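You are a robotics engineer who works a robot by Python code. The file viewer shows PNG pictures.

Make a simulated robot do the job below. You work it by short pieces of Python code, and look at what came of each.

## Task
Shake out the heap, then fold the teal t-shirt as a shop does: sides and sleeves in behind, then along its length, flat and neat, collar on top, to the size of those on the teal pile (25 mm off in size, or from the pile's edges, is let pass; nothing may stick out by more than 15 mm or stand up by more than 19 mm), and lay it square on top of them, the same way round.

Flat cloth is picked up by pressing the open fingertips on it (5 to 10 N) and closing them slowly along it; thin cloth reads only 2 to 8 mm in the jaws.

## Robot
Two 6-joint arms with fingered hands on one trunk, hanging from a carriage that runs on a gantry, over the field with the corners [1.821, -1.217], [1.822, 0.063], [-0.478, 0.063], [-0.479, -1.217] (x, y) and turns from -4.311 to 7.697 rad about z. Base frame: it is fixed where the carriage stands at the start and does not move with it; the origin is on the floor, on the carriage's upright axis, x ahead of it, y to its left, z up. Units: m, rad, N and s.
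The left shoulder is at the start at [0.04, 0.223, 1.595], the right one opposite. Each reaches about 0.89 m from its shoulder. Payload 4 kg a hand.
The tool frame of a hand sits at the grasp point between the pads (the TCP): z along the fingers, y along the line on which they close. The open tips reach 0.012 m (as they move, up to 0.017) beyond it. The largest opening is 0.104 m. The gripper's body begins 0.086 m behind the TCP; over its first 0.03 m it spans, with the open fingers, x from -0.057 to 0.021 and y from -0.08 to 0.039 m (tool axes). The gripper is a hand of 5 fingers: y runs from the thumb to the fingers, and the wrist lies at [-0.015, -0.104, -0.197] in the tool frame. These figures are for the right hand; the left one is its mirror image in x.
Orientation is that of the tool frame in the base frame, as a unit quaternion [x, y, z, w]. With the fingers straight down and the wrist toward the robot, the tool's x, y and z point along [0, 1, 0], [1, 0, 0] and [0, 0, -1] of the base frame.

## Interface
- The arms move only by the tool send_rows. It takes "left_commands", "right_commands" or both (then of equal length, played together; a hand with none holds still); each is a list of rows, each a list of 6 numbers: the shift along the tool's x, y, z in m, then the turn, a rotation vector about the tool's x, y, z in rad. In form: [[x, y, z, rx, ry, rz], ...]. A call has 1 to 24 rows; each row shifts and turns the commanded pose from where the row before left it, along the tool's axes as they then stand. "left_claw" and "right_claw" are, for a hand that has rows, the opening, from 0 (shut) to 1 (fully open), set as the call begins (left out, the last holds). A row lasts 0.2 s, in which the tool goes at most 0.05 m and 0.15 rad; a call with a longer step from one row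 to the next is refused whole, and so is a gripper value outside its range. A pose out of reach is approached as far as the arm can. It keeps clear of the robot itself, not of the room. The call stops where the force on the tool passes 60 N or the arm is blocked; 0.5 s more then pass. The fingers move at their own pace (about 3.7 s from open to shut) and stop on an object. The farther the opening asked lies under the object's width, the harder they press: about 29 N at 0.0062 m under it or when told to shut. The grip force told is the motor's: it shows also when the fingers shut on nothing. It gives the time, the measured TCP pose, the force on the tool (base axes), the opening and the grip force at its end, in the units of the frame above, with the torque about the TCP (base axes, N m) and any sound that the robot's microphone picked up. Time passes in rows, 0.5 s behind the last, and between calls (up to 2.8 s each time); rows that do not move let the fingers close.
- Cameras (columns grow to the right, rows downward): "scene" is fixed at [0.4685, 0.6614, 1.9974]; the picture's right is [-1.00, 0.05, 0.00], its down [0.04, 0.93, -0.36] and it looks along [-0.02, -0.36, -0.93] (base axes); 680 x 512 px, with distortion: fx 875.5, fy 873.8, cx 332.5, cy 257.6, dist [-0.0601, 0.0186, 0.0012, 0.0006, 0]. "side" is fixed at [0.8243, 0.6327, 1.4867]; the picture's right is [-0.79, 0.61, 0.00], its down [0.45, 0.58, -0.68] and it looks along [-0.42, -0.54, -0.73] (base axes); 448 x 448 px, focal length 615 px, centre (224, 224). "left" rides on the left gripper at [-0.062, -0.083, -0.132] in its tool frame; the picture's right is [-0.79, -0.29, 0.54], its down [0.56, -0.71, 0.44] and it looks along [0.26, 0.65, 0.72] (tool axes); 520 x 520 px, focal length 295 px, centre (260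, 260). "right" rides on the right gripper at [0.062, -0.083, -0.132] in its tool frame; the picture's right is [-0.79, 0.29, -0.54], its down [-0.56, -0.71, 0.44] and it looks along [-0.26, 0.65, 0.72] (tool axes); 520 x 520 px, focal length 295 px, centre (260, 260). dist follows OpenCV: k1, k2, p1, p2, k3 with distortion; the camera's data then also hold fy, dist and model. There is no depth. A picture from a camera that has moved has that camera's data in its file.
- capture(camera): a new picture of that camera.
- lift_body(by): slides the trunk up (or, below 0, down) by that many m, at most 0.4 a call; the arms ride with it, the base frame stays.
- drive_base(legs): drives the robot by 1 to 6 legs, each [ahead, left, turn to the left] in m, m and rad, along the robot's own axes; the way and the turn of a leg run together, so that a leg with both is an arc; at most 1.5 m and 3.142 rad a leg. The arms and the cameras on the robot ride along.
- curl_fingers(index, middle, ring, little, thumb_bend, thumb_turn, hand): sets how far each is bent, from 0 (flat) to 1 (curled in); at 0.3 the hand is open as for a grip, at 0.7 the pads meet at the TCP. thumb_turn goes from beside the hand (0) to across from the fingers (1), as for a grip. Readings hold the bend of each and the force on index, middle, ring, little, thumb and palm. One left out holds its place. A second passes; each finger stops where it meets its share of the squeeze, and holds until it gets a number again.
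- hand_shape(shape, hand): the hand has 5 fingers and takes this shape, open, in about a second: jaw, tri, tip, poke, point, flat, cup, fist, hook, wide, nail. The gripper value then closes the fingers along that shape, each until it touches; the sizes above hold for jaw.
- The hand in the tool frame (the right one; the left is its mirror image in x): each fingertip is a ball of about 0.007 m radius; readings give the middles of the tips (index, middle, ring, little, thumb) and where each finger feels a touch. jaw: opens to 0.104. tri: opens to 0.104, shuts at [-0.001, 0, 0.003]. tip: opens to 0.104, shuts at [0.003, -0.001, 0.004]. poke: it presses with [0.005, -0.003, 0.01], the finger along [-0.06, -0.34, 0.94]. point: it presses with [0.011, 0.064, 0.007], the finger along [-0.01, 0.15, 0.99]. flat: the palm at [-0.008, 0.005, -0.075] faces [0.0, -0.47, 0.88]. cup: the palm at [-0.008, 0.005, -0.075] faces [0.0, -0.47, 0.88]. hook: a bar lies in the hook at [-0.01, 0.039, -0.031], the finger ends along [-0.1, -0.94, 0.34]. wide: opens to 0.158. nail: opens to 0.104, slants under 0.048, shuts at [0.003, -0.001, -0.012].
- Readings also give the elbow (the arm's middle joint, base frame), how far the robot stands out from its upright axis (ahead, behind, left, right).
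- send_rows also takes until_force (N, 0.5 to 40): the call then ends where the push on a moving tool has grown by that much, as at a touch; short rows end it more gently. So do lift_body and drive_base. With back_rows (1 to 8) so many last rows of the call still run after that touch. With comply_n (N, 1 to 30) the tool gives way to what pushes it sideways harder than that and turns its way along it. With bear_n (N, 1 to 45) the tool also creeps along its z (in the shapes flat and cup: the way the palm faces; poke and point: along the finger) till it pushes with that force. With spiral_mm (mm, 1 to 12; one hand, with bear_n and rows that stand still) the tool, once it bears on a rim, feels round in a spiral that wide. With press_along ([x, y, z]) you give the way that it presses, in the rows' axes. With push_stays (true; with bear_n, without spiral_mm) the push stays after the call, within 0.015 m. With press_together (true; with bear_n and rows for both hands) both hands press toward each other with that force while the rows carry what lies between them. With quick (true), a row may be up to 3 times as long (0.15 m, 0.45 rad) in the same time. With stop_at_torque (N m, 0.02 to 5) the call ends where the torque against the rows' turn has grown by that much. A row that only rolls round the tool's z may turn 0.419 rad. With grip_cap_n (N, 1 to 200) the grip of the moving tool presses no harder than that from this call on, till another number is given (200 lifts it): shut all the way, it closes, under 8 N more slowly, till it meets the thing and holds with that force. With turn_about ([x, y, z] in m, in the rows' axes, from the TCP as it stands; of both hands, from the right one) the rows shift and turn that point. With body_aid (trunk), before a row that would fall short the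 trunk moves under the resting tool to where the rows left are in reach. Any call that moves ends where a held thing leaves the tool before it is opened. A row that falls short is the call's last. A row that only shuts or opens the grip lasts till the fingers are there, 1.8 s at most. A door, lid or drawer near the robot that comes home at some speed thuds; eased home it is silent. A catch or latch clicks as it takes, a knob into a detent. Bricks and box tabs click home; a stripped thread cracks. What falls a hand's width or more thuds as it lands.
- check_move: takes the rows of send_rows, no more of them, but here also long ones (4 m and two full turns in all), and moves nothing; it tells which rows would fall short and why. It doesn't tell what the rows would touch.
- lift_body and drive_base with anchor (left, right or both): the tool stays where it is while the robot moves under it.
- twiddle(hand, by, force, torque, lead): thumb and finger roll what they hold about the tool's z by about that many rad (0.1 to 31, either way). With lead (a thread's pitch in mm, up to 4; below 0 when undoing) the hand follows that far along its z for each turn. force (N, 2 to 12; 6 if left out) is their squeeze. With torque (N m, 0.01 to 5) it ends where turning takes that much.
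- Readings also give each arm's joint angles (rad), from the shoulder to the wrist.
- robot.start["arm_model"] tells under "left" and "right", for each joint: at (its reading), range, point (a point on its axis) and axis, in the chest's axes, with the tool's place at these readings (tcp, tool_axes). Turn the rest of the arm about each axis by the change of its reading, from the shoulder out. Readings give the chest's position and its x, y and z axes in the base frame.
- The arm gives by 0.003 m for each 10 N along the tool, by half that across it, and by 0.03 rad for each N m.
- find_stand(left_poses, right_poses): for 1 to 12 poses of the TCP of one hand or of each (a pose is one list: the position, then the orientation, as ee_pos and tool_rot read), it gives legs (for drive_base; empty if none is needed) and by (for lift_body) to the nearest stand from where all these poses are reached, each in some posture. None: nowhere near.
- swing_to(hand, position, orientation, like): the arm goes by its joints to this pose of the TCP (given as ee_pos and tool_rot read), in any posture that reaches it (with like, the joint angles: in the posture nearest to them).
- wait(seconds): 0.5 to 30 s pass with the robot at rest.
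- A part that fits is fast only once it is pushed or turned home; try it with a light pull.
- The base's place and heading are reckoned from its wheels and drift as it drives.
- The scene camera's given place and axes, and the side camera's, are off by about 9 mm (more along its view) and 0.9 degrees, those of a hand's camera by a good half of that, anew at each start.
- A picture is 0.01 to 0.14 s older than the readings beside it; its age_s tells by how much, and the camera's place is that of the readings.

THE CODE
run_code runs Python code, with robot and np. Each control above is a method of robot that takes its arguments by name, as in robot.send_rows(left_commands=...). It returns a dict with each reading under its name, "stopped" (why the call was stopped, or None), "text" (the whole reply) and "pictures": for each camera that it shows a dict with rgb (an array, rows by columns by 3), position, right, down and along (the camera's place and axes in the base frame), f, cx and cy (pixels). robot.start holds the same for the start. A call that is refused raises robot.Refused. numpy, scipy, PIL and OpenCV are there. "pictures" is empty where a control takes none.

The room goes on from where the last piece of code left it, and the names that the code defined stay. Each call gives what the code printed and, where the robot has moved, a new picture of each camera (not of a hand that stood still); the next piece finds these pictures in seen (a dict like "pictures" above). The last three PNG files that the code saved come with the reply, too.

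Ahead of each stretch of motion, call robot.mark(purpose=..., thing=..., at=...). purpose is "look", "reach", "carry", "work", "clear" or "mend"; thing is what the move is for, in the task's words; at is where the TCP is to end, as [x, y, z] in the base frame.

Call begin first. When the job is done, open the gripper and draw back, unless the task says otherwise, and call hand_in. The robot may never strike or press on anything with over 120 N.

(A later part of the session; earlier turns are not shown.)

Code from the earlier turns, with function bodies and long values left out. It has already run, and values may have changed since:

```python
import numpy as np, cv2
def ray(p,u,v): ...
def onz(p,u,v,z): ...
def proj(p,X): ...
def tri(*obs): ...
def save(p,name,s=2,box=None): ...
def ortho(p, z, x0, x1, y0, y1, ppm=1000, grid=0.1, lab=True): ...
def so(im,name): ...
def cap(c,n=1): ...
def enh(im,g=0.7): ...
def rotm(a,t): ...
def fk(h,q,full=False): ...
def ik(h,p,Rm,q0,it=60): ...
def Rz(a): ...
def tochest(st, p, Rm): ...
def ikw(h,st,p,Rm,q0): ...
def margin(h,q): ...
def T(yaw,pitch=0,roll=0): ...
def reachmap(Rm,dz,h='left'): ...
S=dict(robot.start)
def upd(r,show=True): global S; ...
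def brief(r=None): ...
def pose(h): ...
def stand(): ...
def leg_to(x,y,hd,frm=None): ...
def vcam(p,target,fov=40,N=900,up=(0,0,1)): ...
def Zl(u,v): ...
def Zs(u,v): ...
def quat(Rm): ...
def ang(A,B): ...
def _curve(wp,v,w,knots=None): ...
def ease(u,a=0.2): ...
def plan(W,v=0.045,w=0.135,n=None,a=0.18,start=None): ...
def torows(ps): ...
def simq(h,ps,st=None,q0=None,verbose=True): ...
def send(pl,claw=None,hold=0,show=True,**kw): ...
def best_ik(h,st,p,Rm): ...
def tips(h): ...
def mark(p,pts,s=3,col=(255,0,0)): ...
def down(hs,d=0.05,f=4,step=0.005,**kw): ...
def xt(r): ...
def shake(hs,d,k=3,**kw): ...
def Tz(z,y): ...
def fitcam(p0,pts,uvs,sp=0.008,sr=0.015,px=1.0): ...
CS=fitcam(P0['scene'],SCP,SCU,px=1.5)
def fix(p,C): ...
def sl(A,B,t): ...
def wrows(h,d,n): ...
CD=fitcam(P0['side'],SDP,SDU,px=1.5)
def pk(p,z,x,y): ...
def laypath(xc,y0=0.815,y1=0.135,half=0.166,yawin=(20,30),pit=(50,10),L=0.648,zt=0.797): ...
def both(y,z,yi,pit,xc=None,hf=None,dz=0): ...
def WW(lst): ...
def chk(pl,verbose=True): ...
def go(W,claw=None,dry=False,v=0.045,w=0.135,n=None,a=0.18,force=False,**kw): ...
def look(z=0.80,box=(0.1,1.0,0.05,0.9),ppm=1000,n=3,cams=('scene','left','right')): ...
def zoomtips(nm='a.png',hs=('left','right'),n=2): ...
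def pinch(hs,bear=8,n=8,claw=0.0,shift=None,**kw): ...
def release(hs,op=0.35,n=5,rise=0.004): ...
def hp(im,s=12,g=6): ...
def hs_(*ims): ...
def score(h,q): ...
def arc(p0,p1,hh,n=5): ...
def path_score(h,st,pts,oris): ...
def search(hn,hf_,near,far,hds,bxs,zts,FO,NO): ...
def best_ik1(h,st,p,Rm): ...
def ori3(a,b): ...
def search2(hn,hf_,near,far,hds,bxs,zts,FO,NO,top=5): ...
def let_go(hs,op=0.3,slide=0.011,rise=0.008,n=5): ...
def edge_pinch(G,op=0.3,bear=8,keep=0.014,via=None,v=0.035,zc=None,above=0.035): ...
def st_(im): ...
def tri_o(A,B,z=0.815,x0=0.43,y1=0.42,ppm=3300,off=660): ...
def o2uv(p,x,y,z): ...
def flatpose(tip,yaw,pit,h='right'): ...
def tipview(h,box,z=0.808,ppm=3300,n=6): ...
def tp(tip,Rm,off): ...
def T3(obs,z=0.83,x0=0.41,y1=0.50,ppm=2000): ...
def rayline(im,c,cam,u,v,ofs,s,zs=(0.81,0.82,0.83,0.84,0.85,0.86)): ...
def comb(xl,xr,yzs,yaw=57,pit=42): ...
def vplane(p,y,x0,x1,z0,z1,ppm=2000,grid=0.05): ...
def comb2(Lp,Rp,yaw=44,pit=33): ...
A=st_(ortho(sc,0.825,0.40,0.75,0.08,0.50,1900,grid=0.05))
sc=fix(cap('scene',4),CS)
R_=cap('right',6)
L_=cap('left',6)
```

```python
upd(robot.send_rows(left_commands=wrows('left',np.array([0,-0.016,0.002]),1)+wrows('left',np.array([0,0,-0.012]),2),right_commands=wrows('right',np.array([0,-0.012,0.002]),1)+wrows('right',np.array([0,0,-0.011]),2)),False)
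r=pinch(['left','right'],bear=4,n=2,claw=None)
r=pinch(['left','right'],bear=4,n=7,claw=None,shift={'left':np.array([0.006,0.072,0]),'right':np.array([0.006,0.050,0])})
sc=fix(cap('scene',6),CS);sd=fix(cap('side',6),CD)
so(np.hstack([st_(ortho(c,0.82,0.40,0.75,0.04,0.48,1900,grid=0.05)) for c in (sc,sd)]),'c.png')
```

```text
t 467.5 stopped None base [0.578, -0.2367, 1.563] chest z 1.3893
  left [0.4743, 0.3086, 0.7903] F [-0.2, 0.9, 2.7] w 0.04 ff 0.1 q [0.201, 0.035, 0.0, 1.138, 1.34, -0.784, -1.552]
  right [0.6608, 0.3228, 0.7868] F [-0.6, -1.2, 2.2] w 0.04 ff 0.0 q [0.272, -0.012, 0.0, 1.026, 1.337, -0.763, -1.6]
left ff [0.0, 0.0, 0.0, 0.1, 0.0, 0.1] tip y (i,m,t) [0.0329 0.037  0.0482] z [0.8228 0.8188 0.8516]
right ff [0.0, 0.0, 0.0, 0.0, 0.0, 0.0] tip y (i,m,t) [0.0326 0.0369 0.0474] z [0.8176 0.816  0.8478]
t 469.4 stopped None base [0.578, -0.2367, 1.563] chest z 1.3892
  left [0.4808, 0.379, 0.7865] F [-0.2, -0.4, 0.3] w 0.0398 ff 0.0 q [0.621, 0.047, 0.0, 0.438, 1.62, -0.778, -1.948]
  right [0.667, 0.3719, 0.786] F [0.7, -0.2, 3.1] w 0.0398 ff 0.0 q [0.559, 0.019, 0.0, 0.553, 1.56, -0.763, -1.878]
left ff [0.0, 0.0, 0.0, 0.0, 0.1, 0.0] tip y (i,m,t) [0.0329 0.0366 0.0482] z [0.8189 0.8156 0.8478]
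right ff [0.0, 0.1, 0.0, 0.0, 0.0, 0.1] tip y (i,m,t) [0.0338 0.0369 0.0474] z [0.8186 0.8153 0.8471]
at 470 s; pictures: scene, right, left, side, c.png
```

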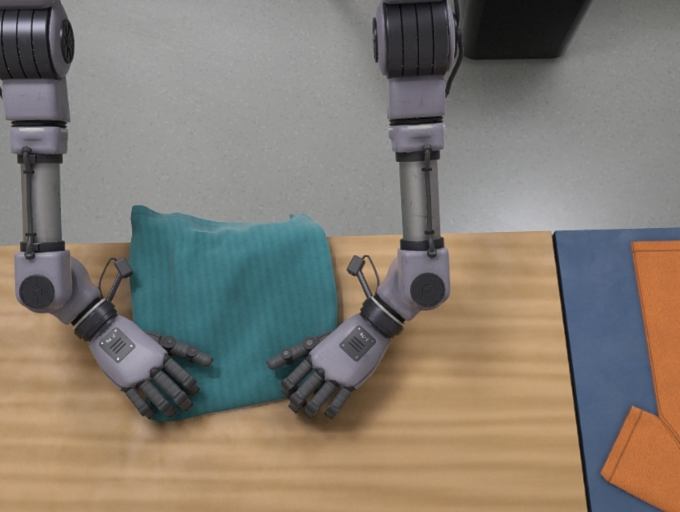

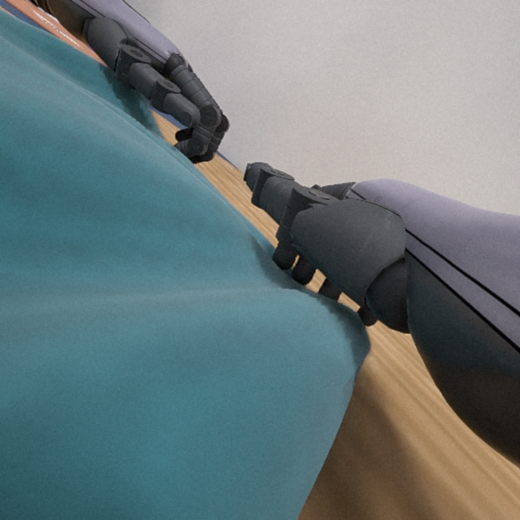

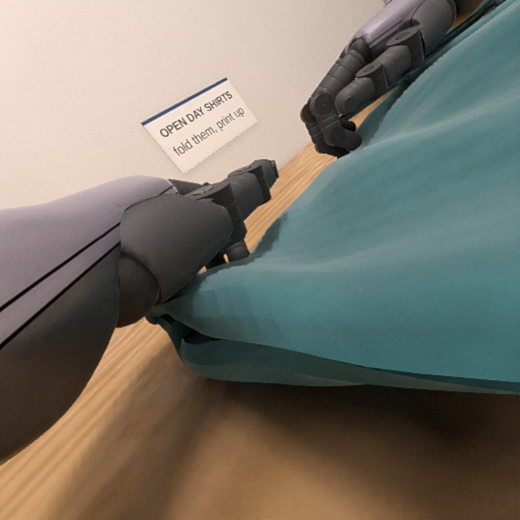

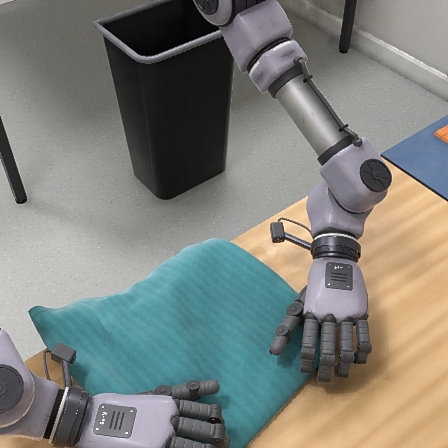

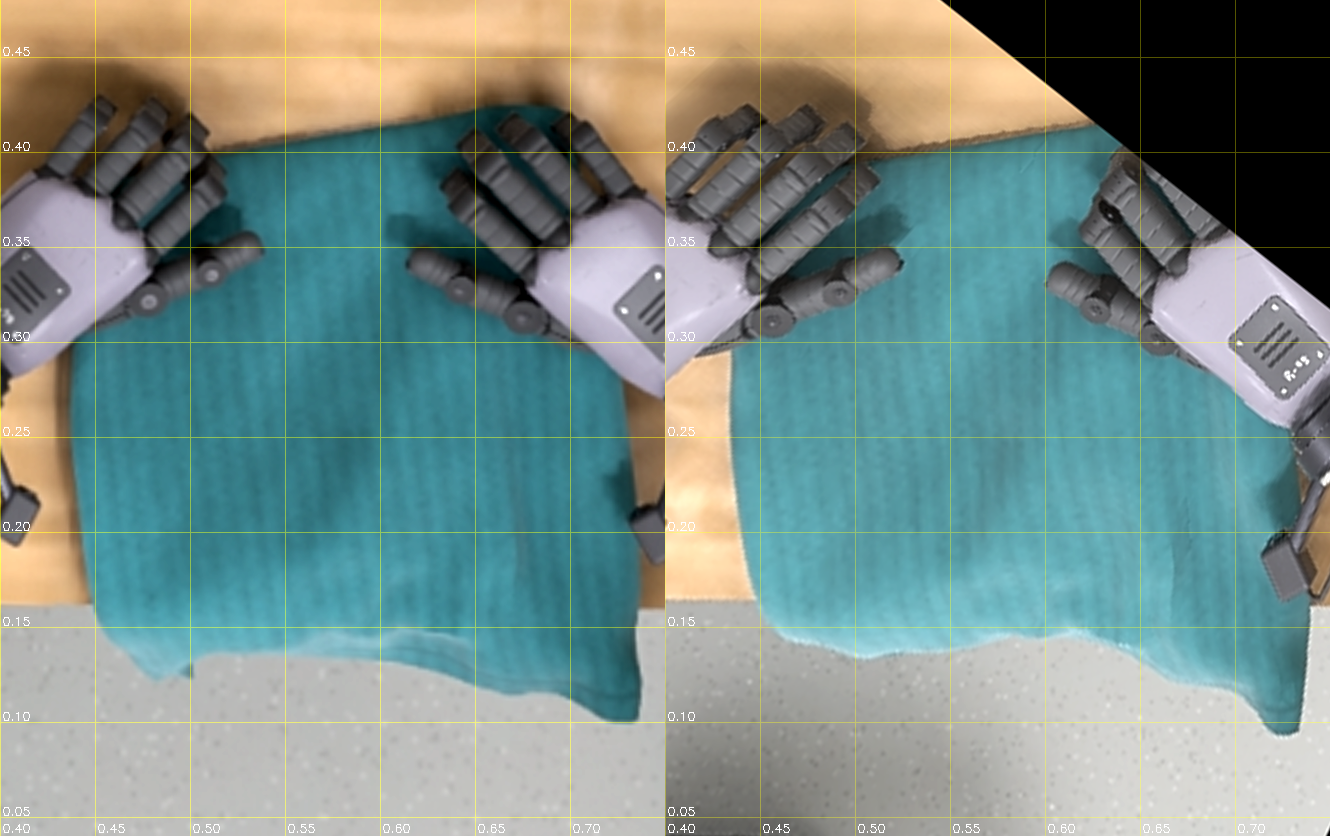

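```python
upd(robot.send_rows(left_commands=wrows('left',np.array([0,-0.005,0.03]),1)+wrows('left',np.array([-0.004,-0.055,0.006]),2)),False)
upd(robot.drive_base(legs=[[0.05,0,0]],anchor='both'),False)
sc=fix(cap('scene',4),CS);A=st_(ortho(sc,0.82,0.40,0.75,0.04,0.48,1900,grid=0.05))
upd(robot.send_rows(left_commands=wrows('left',np.array([0,0,-0.038]),3)),False)
r=pinch(['left'],bear=5,n=2,claw=None)
print(tips('left'))
r=pinch(['left'],bear=5,n=5,claw=None,shift={'left':np.array([0.0,0.036,0])})
sc=fix(cap('scene',6),CS)
so(np.hstack([A,st_(ortho(sc,0.82,0.40,0.75,0.04,0.48,1900,grid=0.05))]),'c.png')
```

```text
t 474.8 stopped None base [0.5803, -0.1805, 1.561] chest z 1.3893
  left [0.4756, 0.3209, 0.7876] F [-0.7, -0.6, 6.3] w 0.0398 ff 0.0 q [0.077, 0.033, 0.0, 1.283, 1.325, -0.784, -1.531]
  right [0.6666, 0.3731, 0.7867] F [0.1, -0.9, 0.6] w 0.0398 ff 0.1 q [0.274, 0.0, 0.0, 1.023, 1.356, -0.768, -1.614]
left ff [0.0, 0.0, 0.1, 0.0, 0.0, 0.0] tip y (i,m,t) [0.0329 0.0365 0.0482] z [0.8201 0.8165 0.8487]
[[0.4949 0.3268 0.8201]
 [0.4866 0.3451 0.8165]
 [0.4678 0.3541 0.8171]
 [0.4434 0.3555 0.8245]
 [0.5225 0.2973 0.8487]]
t 476.3 stopped None base [0.5803, -0.1805, 1.561] chest z 1.3893
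  left [0.4758, 0.3563, 0.7876] F [-0.4, -2.0, 5.1] w 0.0398 ff 0.0 q [0.199, 0.035, 0.0, 1.129, 1.356, -0.782, -1.574]
  right [0.6667, 0.3728, 0.7864] F [0.4, -0.2, 0.8] w 0.0398 ff 0.0 q [0.274, 0.0, 0.0, 1.023, 1.354, -0.768, -1.613]
left ff [0.0, 0.0, 0.0, 0.0, 0.1, 0.0] tip y (i,m,t) [0.0329 0.0365 0.0482] z [0.8201 0.8165 0.8487]
at 477 s; pictures: scene, left, side, c.png
```

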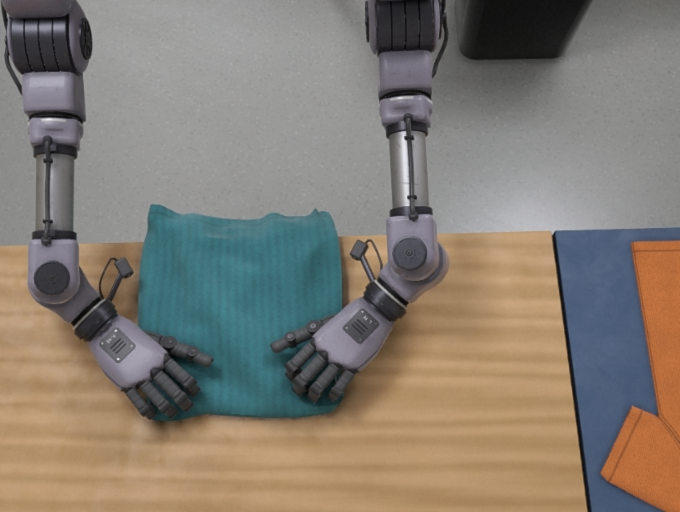

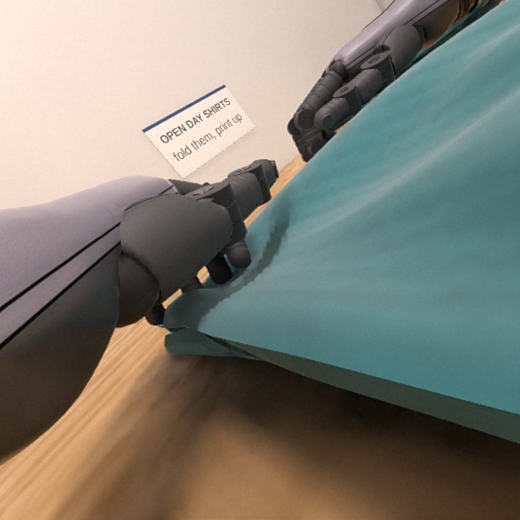

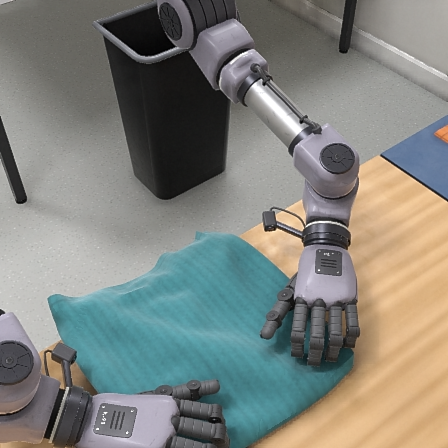

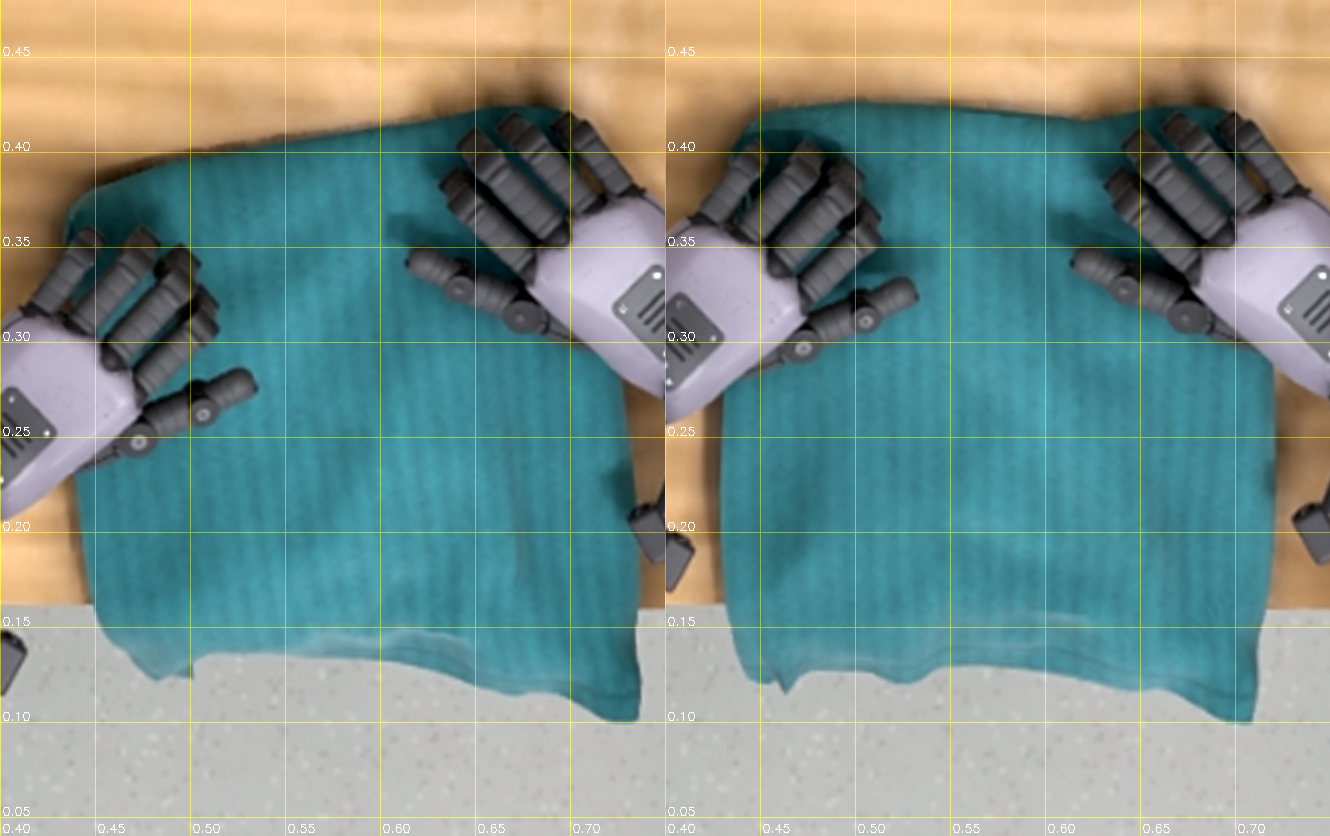

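```python
robot.mark(purpose='reach',thing='collar end of the folded teal t-shirt',at=[0.49,0.06,0.80])
W={}
for h in ('left','right'):
    p,Rm=pose(h);W[h]=[(p+[0,-0.004,0.04],Rm),(p+[0,-0.05,0.085],Rm)]
go(W,v=0.035,a=0.25,show=False)
upd(robot.drive_base(legs=[leg_to(0.575,-0.33,np.radians(90))]),False)
for h in ('left','right'):upd(robot.hand_shape(shape='jaw',hand=h),False)
W={'left':[(np.array([0.45,0.09,0.89]),T(48,45)),(np.array([0.455,0.05,0.83]),T(50,60))],
   'right':[(np.array([0.70,0.09,0.89]),T(132,45)),(np.array([0.695,0.05,0.83]),T(130,60))]}
go(W,v=0.035,a=0.25)
sc=fix(cap('scene',8),CS);sd=fix(cap('side',8),CD);R_=cap('right',8);L_=cap('left',8)
so(np.hstack([st_(ortho(c,0.82,0.40,0.75,0.04,0.48,1900,grid=0.05)) for c in (sc,sd)]),'c.png')
so(np.hstack([cv2.resize(enh(L_['rgb'][150:500,200:520],0.6),None,fx=2.2,fy=2.2,interpolation=cv2.INTER_CUBIC),cv2.resize(enh(R_['rgb'][150:500,0:320],0.6),None,fx=2.2,fy=2.2,interpolation=cv2.INTER_CUBIC)]),'b.png')
```

```text
left rows 4 err 0.0001 margin 0.41 maxdq 0.19 q_end [-0.06  0.01  0.    1.7   1.06 -0.88 -1.17]
right rows 4 err 0.0001 margin 0.35 maxdq 0.20 q_end [ 0.01 -0.05  0.    1.62  1.02 -0.89 -1.19]
left rows 7 err 0.0002 margin 0.41 maxdq 0.43 q_end [-0.24  0.19  0.    1.33  2.36 -0.94 -2.3 ]
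right rows 7 err 0.0002 margin 0.35 maxdq 0.43 q_end [-0.24  0.2   0.    1.32  2.38 -0.95 -2.3 ]
  >> ["left joints allow a turn about the tool's z of: [1.92, -1.745]", "right joints allow a turn about the tool's z of: [1.745, -1.92]"]
t 483.9 stopped None base [0.5714, -0.3364, 1.573] chest z 1.3893
  left [0.4546, 0.0504, 0.8304] F [0.2, 0.6, 0.3] w 0.103 ff 0.0 q [-0.241, 0.19, 0.0, 1.325, 2.361, -0.946, -2.304]
  right [0.695, 0.0501, 0.8305] F [1.0, -1.1, -1.2] w 0.1034 ff 0.0 q [-0.248, 0.202, 0.0, 1.33, 2.377, -0.939, -2.304]
at 484 s; pictures: scene, right, left, side, c.png, b.png
```

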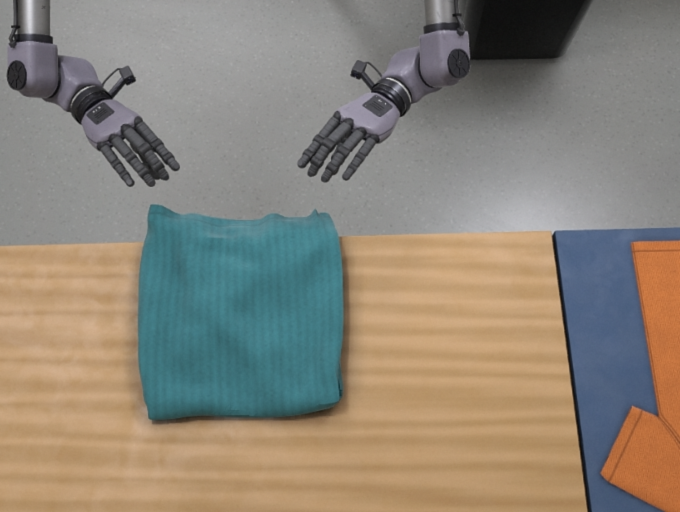

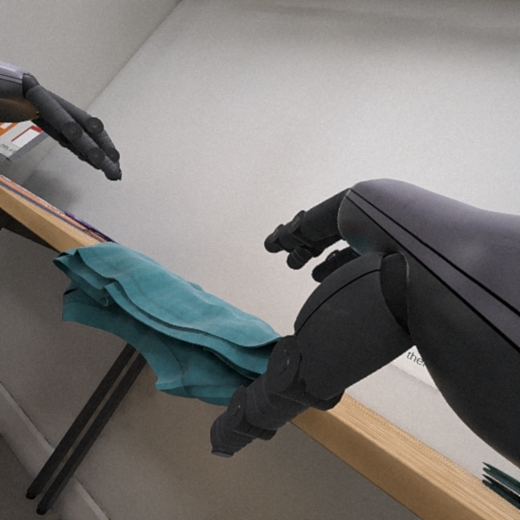

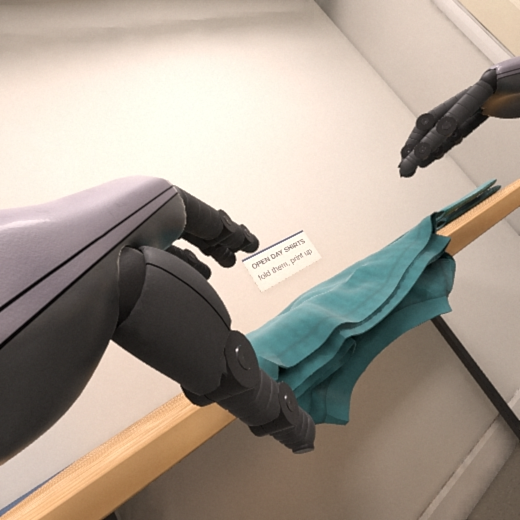

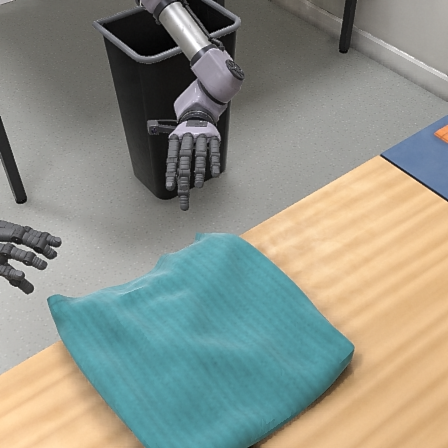

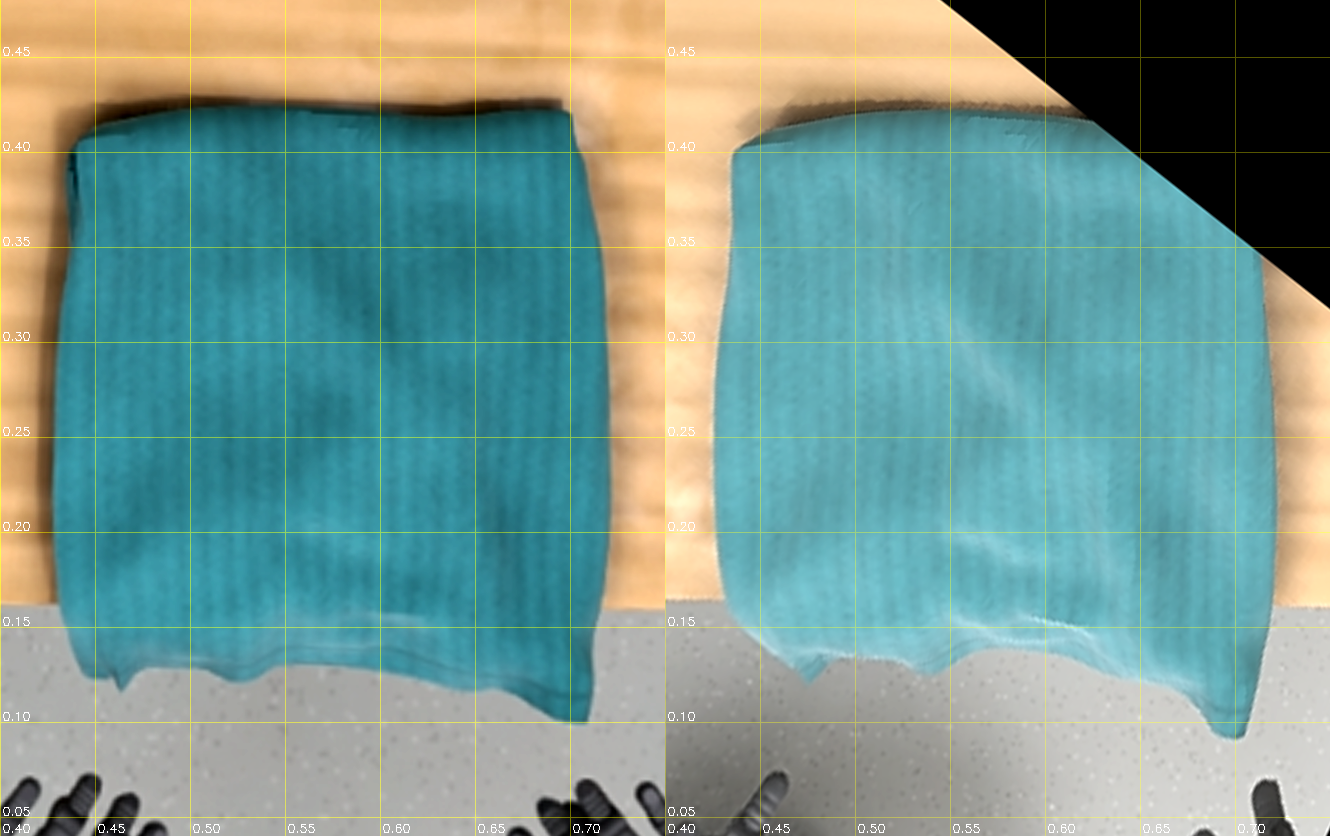

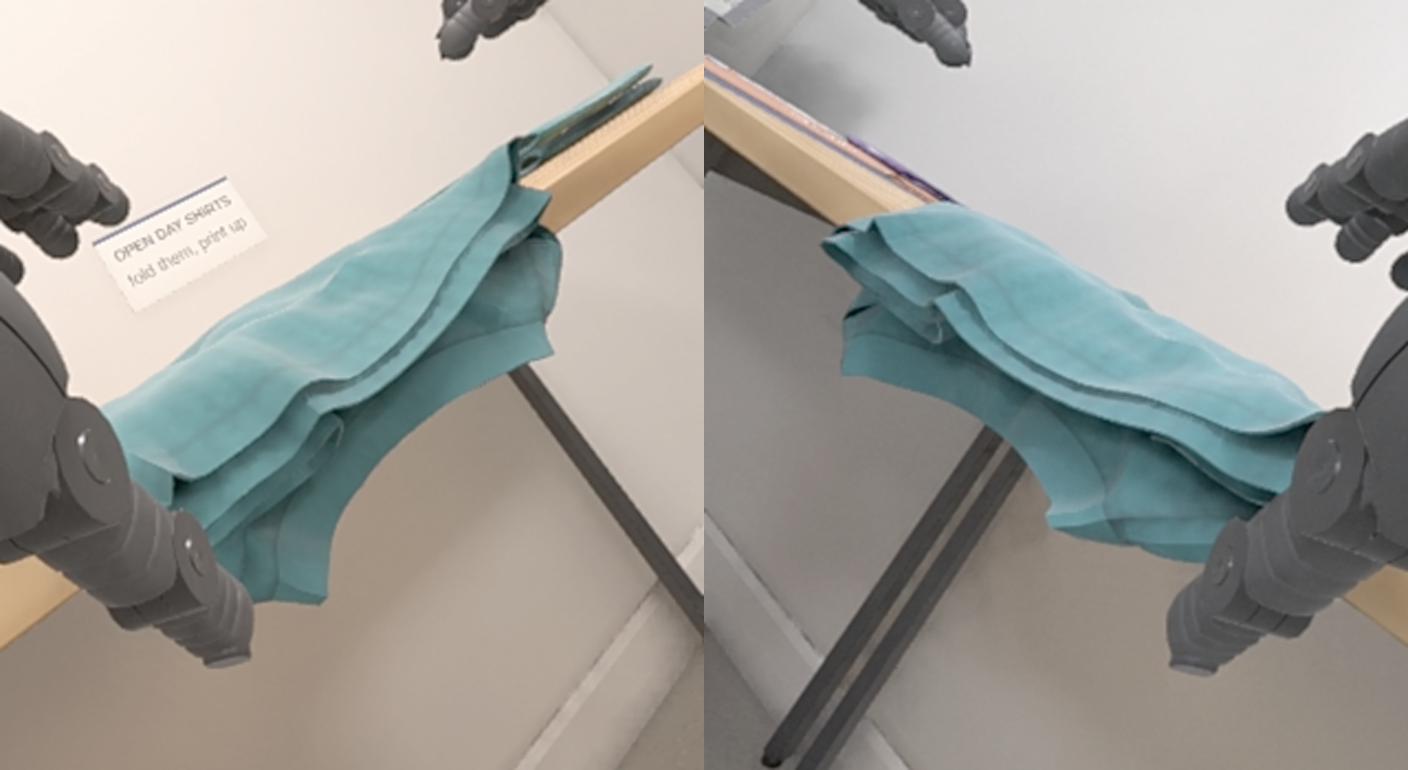

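```python
def LR(a,b):return tri((L_,200+a[0]/2.2,150+a[1]/2.2),(R_,(b[0]-704)/2.2,150+b[1]/2.2))
for nm,a,b in [('neckL',(325,603),(842,373)),('neckR',(552,353),(1048,525)),('flapL inner',(342,420),(940,335)),('hem tipL',(176,480),(875,222)),('hem kink',(312,383),(958,290)),('flapR inner',(440,328),(1152,436))]:
    print(nm,LR(a,b))
so(np.hstack([vplane(c,0.128,0.40,0.76,0.70,0.88,2000,grid=0.02) for c in (L_,R_)]),'a.png')
iL=cv2.resize(enh(L_['rgb'][195:440,240:470],0.6),None,fx=3.6,fy=3.6,interpolation=cv2.INTER_CUBIC)
iR=cv2.resize(enh(R_['rgb'][195:440,45:295],0.6),None,fx=3.6,fy=3.6,interpolation=cv2.INTER_CUBIC)
so(np.hstack([iL,iR]),'b.png')
```

```text
neckL (array([0.4959, 0.1217, 0.7329]), [0.0005, 0.0005])
neckR (array([0.6348, 0.1043, 0.75  ]), [0.0009, 0.0009])
flapL inner (array([0.5377, 0.1133, 0.7759]), [0.0024, 0.0024])
hem tipL (array([0.4685, 0.1092, 0.7959]), [0.0001, 0.0001])
hem kink (array([0.5337, 0.1102, 0.7944]), [0.0015, 0.0015])
flapR inner (array([0.6303, 0.1456, 0.7818]), [0.0041, 0.0041])
at 484 s; pictures: a.png, b.png
```

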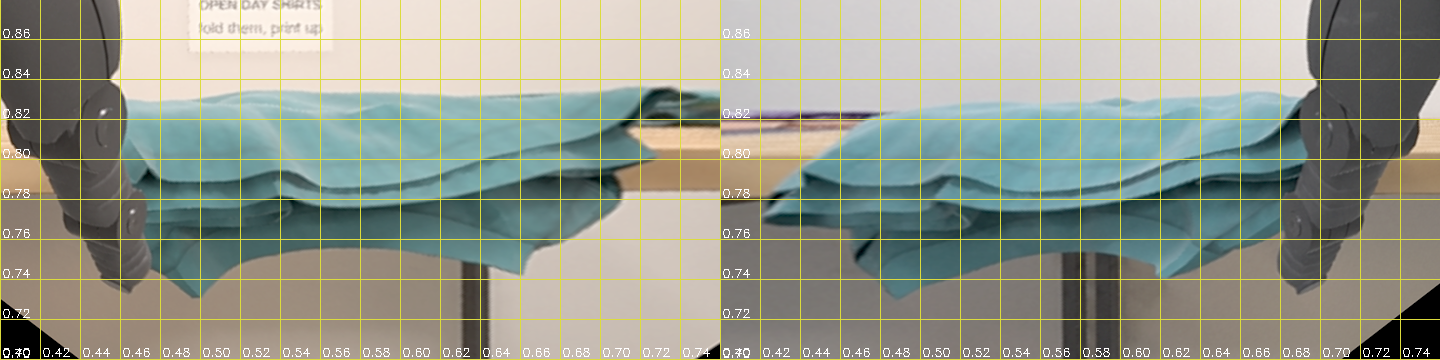

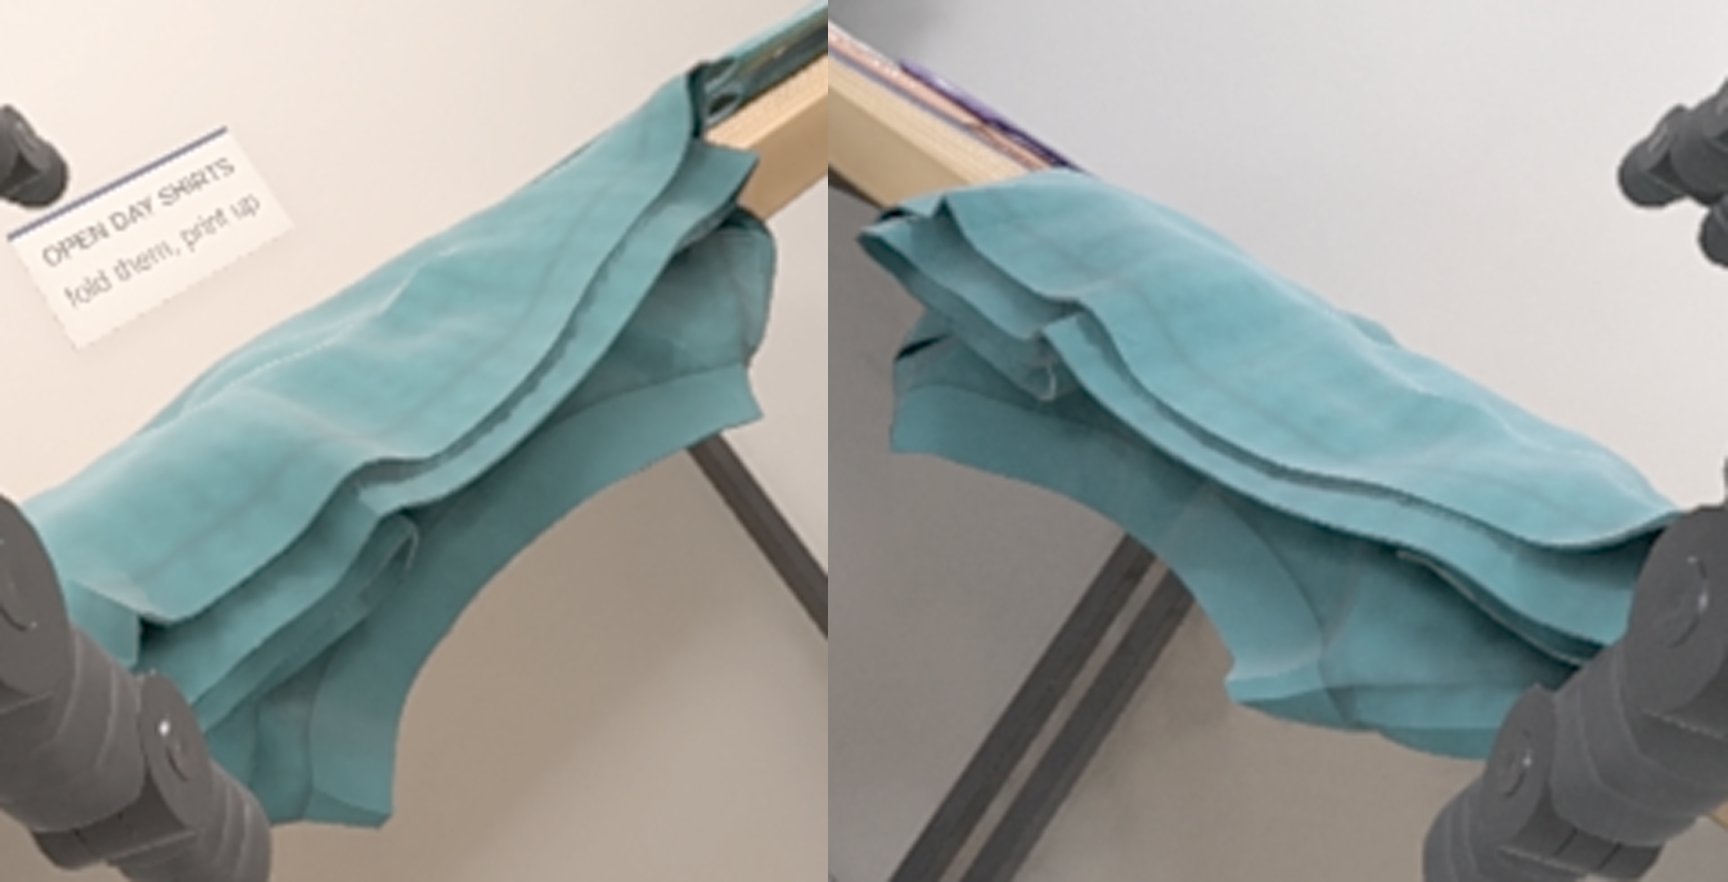

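```python
def Rx(d):return rotm(np.array([1.,0,0]),np.radians(d))
def O(h,phi,psi,dl,hd=0):
    return Rz(np.radians(hd))@Rx(-phi)@T(psi if h=='left' else 180-psi,90-dl)
def track(h,st,seq,q0,n=5):
    q=np.array(q0,float);s=9
    for (p0,a0),(p1,a1) in zip(seq[:-1],seq[1:]):
        for u in np.linspace(0,1,n+1)[1:]:
            p=np.array(p0)*(1-u)+np.array(p1)*u;a=np.array(a0)*(1-u)+np.array(a1)*u
            q,e=ikw(h,st,p,O(h,*a),q)
            if e>1e-3:return -1-u,q
            s=min(s,score(h,q))
    return s,q
res=[]
for cz in (1.27,1.37):
  for fw in (0.48,0.58,0.68):
    st=(0,0,np.pi/2,cz)
    qs=best_ik1('left',st,np.array([-0.08,fw,0.93]),O('left',45,20,0))
    if qs is None:print('no start',cz,fw);continue
    for phi in (125,145):
      for psi in (0,20):
        for dl in (0,-30):
            s,q=track('left',st,[([-0.08,fw,0.93],(45,20,0)),([-0.08,fw,0.90],(90,psi,dl/2)),([-0.08,fw,0.875],(phi,psi,dl))],qs)
            res.append((round(s,2),cz,fw,phi,psi,dl,q.round(2)))
res.sort(key=lambda r:-r[0])
for r in res[:30]:print(r)
```

```text
no start 1.37 0.68
(np.float64(0.29), 1.27, 0.68, 125, 0, 0, array([ 0.69,  0.05,  0.  ,  0.84,  1.23, -1.07,  0.66]))
(np.float64(0.29), 1.27, 0.68, 145, 0, 0, array([ 0.78,  0.04,  0.  ,  0.76,  1.06, -1.22,  1.01]))
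(np.float64(0.23), 1.27, 0.48, 125, 0, 0, array([-0.01,  0.08,  0.  ,  1.84,  1.12, -1.15,  0.98]))
(np.float64(0.23), 1.37, 0.48, 125, 0, 0, array([ 0.04,  0.08,  0.  ,  1.48,  1.27, -1.04,  0.66]))
(np.float64(0.22), 1.37, 0.58, 125, 0, 0, array([ 0.39,  0.07,  0.  ,  1.01,  1.32, -1.03,  0.52]))
(np.float64(0.21), 1.27, 0.48, 145, 0, 0, array([ 0.05,  0.06,  0.  ,  1.85,  1.  , -1.39,  1.35]))
(np.float64(0.21), 1.27, 0.58, 125, 0, 0, array([ 0.29,  0.06,  0.  ,  1.47,  1.14, -1.14,  0.9 ]))
(np.float64(0.2), 1.37, 0.48, 145, 0, 0, array([ 0.08,  0.05,  0.  ,  1.51,  1.07, -1.23,  1.07]))
(np.float64(0.19), 1.27, 0.58, 145, 0, 0, array([ 0.36,  0.04,  0.  ,  1.45,  1.  , -1.35,  1.26]))
(np.float64(0.19), 1.27, 0.68, 125, 20, 0, array([ 0.85,  0.02,  0.  ,  0.7 ,  0.94, -1.23,  0.58]))
(np.float64(0.19), 1.37, 0.58, 145, 0, 0, array([ 0.43,  0.04,  0.  ,  1.03,  1.1 , -1.18,  0.95]))
(np.float64(0.17), 1.27, 0.48, 125, 20, 0, array([ 0.12,  0.02,  0.  ,  1.85,  0.87, -1.47,  0.92]))
(np.float64(0.17), 1.27, 0.48, 145, 20, 0, array([ 0.23,  0.02,  0.  ,  1.74,  0.88, -1.71,  1.19]))
(np.float64(0.17), 1.27, 0.58, 125, 20, 0, array([ 0.42,  0.02,  0.  ,  1.44,  0.88, -1.41,  0.83]))
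(np.float64(0.17), 1.37, 0.48, 125, 20, 0, array([ 0.12,  0.02,  0.  ,  1.54,  0.92, -1.28,  0.68]))
(np.float64(0.17), 1.37, 0.58, 125, 20, 0, array([ 0.47,  0.02,  0.  ,  1.05,  0.96, -1.2 ,  0.56]))
(np.float64(0.17), 1.37, 0.58, 145, 20, 0, array([ 0.64,  0.01,  0.  ,  0.79,  0.89, -1.37,  0.77]))
(np.float64(0.16), 1.27, 0.58, 145, 20, 0, array([ 0.55,  0.01,  0.  ,  1.26,  0.86, -1.61,  1.07]))
(np.float64(0.16), 1.37, 0.48, 145, 20, 0, array([ 0.24,  0.01,  0.  ,  1.42,  0.87, -1.51,  0.95]))
(np.float64(-0.01), 1.27, 0.68, 145, 20, -30, array([ 0.68, -0.17,  0.  ,  1.11,  0.22, -1.32,  1.18]))
(np.float64(-0.03), 1.27, 0.68, 125, 0, -30, array([ 0.4 , -0.18,  0.  ,  1.36,  0.33, -0.86,  1.25]))
(np.float64(-0.03), 1.27, 0.68, 145, 0, -30, array([ 0.55, -0.18,  0.  ,  1.26,  0.24, -1.22,  1.48]))
(np.float64(-0.04), 1.27, 0.68, 125, 20, -30, array([ 0.49, -0.19,  0.  ,  1.32,  0.23, -1.02,  1.01]))
(np.float64(-0.04), 1.37, 0.58, 125, 0, -30, array([ 0.11, -0.19,  0.  ,  1.46,  0.43, -0.7 ,  1.09]))
(np.float64(-0.04), 1.37, 0.58, 145, 20, -30, array([ 0.33, -0.19,  0.  ,  1.36,  0.2 , -1.23,  1.1 ]))
(np.float64(-0.05), 1.37, 0.58, 125, 20, -30, array([ 0.17, -0.2 ,  0.  ,  1.46,  0.28, -0.87,  0.89]))
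(np.float64(-0.05), 1.37, 0.58, 145, 0, -30, array([ 0.23, -0.2 ,  0.  ,  1.44,  0.25, -1.09,  1.38]))
(np.float64(-0.09), 1.27, 0.58, 145, 20, -30, array([ 0.37, -0.24,  0.  ,  1.61,  0.14, -1.52,  1.17]))
(np.float64(-0.09), 1.37, 0.48, 125, 0, -30, array([-0.18, -0.24,  0.  ,  1.77,  0.44, -0.76,  1.02]))
(np.float64(-0.1), 1.27, 0.58, 125, 0, -30, array([ 0.11, -0.25,  0.  ,  1.76,  0.28, -0.98,  1.22]))
at 484 s; pictures: none, as the robot has not moved
```

```python
qc=np.array(S['left_joint angles']);res=[]
for cz in (1.22,1.30,1.389):
  for by in (-0.336,-0.40):
    st=(0.576,by,np.pi/2,cz)
    q0,e=ikw('left',st,pose('left')[0],pose('left')[1],qc)
    for phi in (-45,-30,-15,0):
      out=[]
      for psi,dl in ((35,0),(35,15),(45,0),(45,15)):
        s,q=track('left',st,[(pose('left')[0],(0,50,30)),([0.455,0.10,0.765],(phi,psi,dl)),([0.502,0.13,0.785],(phi,psi,dl))],q0,n=6)
        out.append('%5.2f'%s)
      print(cz,by,phi,out,q.round(2))
```

```text
1.22 -0.336 -45 ['-1.83', '-2.00', '-1.83', '-2.00'] [ 0.56  0.16  0.    0.03  2.39 -2.01 -3.  ]
1.22 -0.336 -30 ['-2.00', ' 0.23', '-2.00', ' 0.25'] [ 0.19  0.11  0.    0.84  2.51 -1.62 -2.73]
1.22 -0.336 -15 ['-2.00', ' 0.30', ' 0.02', ' 0.27'] [ 0.02  0.12  0.    1.19  2.48 -1.29 -2.46]
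1.22 -0.336 0 [' 0.27', ' 0.31', ' 0.19', ' 0.28'] [-0.1   0.13  0.    1.46  2.35 -0.98 -2.14]
1.22 -0.4 -45 ['-1.67', '-1.83', '-1.67', '-1.83'] [ 0.54  0.16  0.    0.18  2.46 -1.97 -2.96]
1.22 -0.4 -30 ['-1.83', '-2.00', '-1.83', '-2.00'] [ 0.55  0.16  0.    0.15  2.47 -1.93 -2.87]
1.22 -0.4 -15 ['-2.00', ' 0.28', '-2.00', ' 0.26'] [ 0.24  0.11  0.    0.9   2.47 -1.35 -2.49]
1.22 -0.4 0 ['-2.00', ' 0.29', ' 0.23', ' 0.26'] [ 0.1   0.11  0.    1.25  2.33 -1.01 -2.14]
1.3 -0.336 -45 ['-1.67', '-1.67', '-1.67', '-1.67'] [ 0.37  0.16  0.    0.19  2.47 -1.94 -2.98]
1.3 -0.336 -30 ['-1.67', '-1.83', '-1.67', '-1.83'] [ 0.45  0.16  0.    0.03  2.45 -1.98 -2.96]
1.3 -0.336 -15 ['-1.83', '-2.00', '-1.83', '-2.00'] [ 0.38  0.16  0.    0.18  2.48 -1.84 -2.79]
1.3 -0.336 0 ['-1.83', ' 0.28', '-2.00', ' 0.26'] [ 0.08  0.11  0.    0.94  2.43 -1.24 -2.39]
1.3 -0.4 -45 ['-1.50', '-1.67', '-1.50', '-1.67'] [ 0.26  0.16  0.    0.59  2.54 -1.7  -2.79]
1.3 -0.4 -30 ['-1.50', '-1.67', '-1.50', '-1.67'] [ 0.46  0.16  0.    0.17  2.47 -1.75 -2.82]
1.3 -0.4 -15 ['-1.67', '-1.83', '-1.67', '-1.83'] [ 0.48  0.16  0.    0.15  2.47 -1.71 -2.73]
1.3 -0.4 0 ['-1.67', '-2.00', '-1.83', '-2.00'] [ 0.41  0.17  0.    0.31  2.45 -1.52 -2.53]
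1.389 -0.336 -45 ['-1.33', '-1.33', '-1.33', '-1.33'] [ 0.22  0.16  0.    0.34  2.49 -1.64 -2.82]
1.389 -0.336 -30 ['-1.33', '-1.50', '-1.33', '-1.50'] [ 0.1   0.16  0.    0.61  2.53 -1.56 -2.73]
1.389 -0.336 -15 ['-1.50', '-1.50', '-1.50', '-1.50'] [ 0.3   0.16  0.    0.19  2.46 -1.64 -2.77]
1.389 -0.336 0 ['-1.50', '-1.67', '-1.50', '-1.67'] [ 0.33  0.16  0.    0.16  2.45 -1.6  -2.69]
1.389 -0.4 -45 ['-1.33', '-1.33', '-1.33', '-1.33'] [ 0.46  0.15  0.    0.03  2.46 -1.69 -2.86]
1.389 -0.4 -30 ['-1.33', '-1.33', '-1.33', '-1.33'] [ 0.45  0.15  0.    0.06  2.45 -1.62 -2.8 ]
1.389 -0.4 -15 ['-1.33', '-1.33', '-1.33', '-1.33'] [ 0.34  0.16  0.    0.31  2.44 -1.45 -2.66]
1.389 -0.4 0 ['-1.33', '-1.50', '-1.33', '-1.50'] [ 0.42  0.16  0.    0.16  2.43 -1.49 -2.64]
at 484 s; pictures: none, as the robot has not moved
```

```python
for cz in (1.08,1.12,1.16):
  for by in (-0.336,):
    st=(0.5714,by,np.pi/2,cz)
    q0,e=ikw('left',st,pose('left')[0],pose('left')[1],qc)
    for phi in (-45,-35,-25):
      out=[]
      for psi,dl in ((35,0),(35,10),(42,0),(42,10)):
        s,q=track('left',st,[(pose('left')[0],(0,50,30)),([0.455,0.10,0.765],(phi,psi,dl)),([0.502,0.13,0.785],(phi,psi,dl))],q0,n=6)
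        out.append('%5.2f'%s)
      print(cz,by,phi,out,q.round(2))
# thumb and palm outline from the other hand's camera
print(tips('left'),tips('right'))
for nm,a,b in [('shoulderR',(557,240),None)]:pass
print(onz(sc,*o2uv(sc,0.45,0.158,0.82),0.801),onz(sc,*o2uv(sc,0.75,0.158,0.82),0.801))
so(np.hstack([vplane(c,0.155,0.30,0.86,0.70,0.88,1300,grid=0.02) for c in (L_,R_)]),'a.png')
```

```text
1.08 -0.336 -45 [' 0.09', ' 0.12', ' 0.11', ' 0.11'] [ 0.15  0.14  0.    1.31  2.55 -1.57 -2.63]
1.08 -0.336 -35 [' 0.13', ' 0.10', ' 0.12', ' 0.09'] [ 0.07  0.15  0.    1.45  2.55 -1.39 -2.49]
1.08 -0.336 -25 [' 0.11', ' 0.08', ' 0.10', ' 0.07'] [-0.01  0.16  0.    1.59  2.52 -1.21 -2.34]
1.12 -0.336 -45 ['-2.00', ' 0.21', '-2.00', ' 0.21'] [ 0.21  0.12  0.    1.11  2.53 -1.7  -2.71]
1.12 -0.336 -35 [' 0.11', ' 0.24', ' 0.14', ' 0.22'] [ 0.11  0.13  0.    1.26  2.54 -1.51 -2.57]
1.12 -0.336 -25 [' 0.22', ' 0.21', ' 0.17', ' 0.21'] [ 0.02  0.14  0.    1.41  2.52 -1.32 -2.42]
1.16 -0.336 -45 ['-2.00', ' 0.07', '-2.00', ' 0.06'] [ 0.31  0.11  0.    0.82  2.48 -1.85 -2.83]
1.16 -0.336 -35 ['-2.00', ' 0.24', '-2.00', ' 0.24'] [ 0.18  0.12  0.    1.03  2.52 -1.65 -2.66]
1.16 -0.336 -25 [' 0.14', ' 0.30', ' 0.18', ' 0.25'] [ 0.08  0.13  0.    1.21  2.52 -1.45 -2.5 ]
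[[0.483  0.0669 0.8783]
 [0.4683 0.0817 0.8792]
 [0.4504 0.0932 0.8809]
 [0.421  0.0936 0.8853]
 [0.437  0.029  0.7781]] [[0.6662 0.067  0.8798]
 [0.6828 0.0814 0.88  ]
 [0.6994 0.0927 0.8817]
 [0.7297 0.0931 0.8839]
 [0.7131 0.0282 0.7774]]
[0.4498 0.1501 0.801 ] [0.7546 0.1501 0.801 ]
at 484 s; pictures: a.png
```

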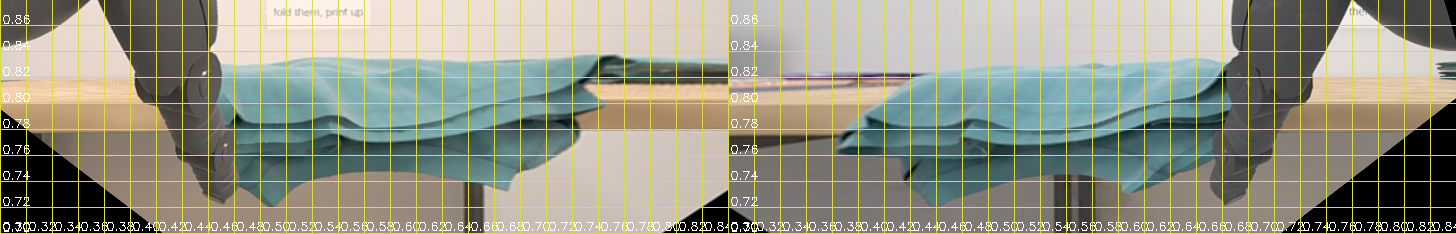

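```python
robot.mark(purpose='reach',thing='collar end of the folded teal t-shirt',at=[0.502,0.134,0.806])
upd(robot.lift_body(by=1.13-S['chest position'][2],anchor='both'),False)
upd(robot.send_rows(left_commands=[[0.]*6],right_commands=[[0.]*6],left_claw=0.9,right_claw=0.9),False) if False else None
def th(h,tip,op,phi,psi,dl):
    Rm=O(h,phi,psi,dl);return np.array(tip)-Rm@np.array([0,-(0.0065+0.052*op),0.003]),Rm
W={'left':[th('left',(0.432,0.075,0.722),0.9,-25,42,15),th('left',(0.462,0.122,0.728),0.9,-38,38,7),th('left',(0.500,0.143,0.756),0.9,-40,38,7)],
   'right':[th('right',(0.720,0.075,0.728),0.9,-25,42,15),th('right',(0.690,0.122,0.734),0.9,-38,38,7),th('right',(0.652,0.143,0.758),0.9,-40,38,7)]}
W1={h:v[:2] for h,v in W.items()}
go(W1,claw={'left':0.9,'right':0.9},v=0.025,w=0.12,a=0.25)
print(tips('left'),tips('right'))
R_=cap('right',6);L_=cap('left',6)
so(np.hstack([cv2.resize(enh(L_['rgb'][120:520,200:520],0.6),None,fx=2.2,fy=2.2,interpolation=cv2.INTER_CUBIC),cv2.resize(enh(R_['rgb'][120:520,0:320],0.6),None,fx=2.2,fy=2.2,interpolation=cv2.INTER_CUBIC)]),'b.png')
```

```text
left rows 11 err 0.0001 margin 0.09 maxdq 0.46 q_end [ 0.12  0.21  0.    1.14  2.58 -1.74 -2.61]
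right rows 11 err 0.0002 margin 0.09 maxdq 0.46 q_end [ 0.11  0.23  0.    1.17  2.61 -1.73 -2.6 ]
  >> ["left joints allow a turn about the tool's z of: [0.524, -0.873]", "right joints allow a turn about the tool's z of: [0.698, -0.524]"]
t 491.5 stopped None base [0.5714, -0.3364, 1.573] chest z 1.1304
  left [0.4649, 0.0908, 0.7709] F [0.4, 0.4, -0.3] w 0.0942 ff 0.0 q [0.124, 0.204, 0.0, 1.126, 2.583, -1.752, -2.606]
  right [0.6874, 0.092, 0.7773] F [2.2, -1.9, -2.2] w 0.0938 ff 0.0 q [0.108, 0.229, 0.0, 1.164, 2.606, -1.73, -2.604]
[[0.4794 0.0567 0.8125]
 [0.4666 0.0696 0.8204]
 [0.4513 0.0811 0.831 ]
 [0.4241 0.088  0.8334]
 [0.4625 0.1222 0.7258]] [[0.6732 0.0582 0.8178]
 [0.6865 0.0702 0.8274]
 [0.7014 0.0812 0.8375]
 [0.7279 0.0882 0.8407]
 [0.6904 0.1238 0.7327]]
at 492 s; pictures: scene, right, left, side, b.png
```

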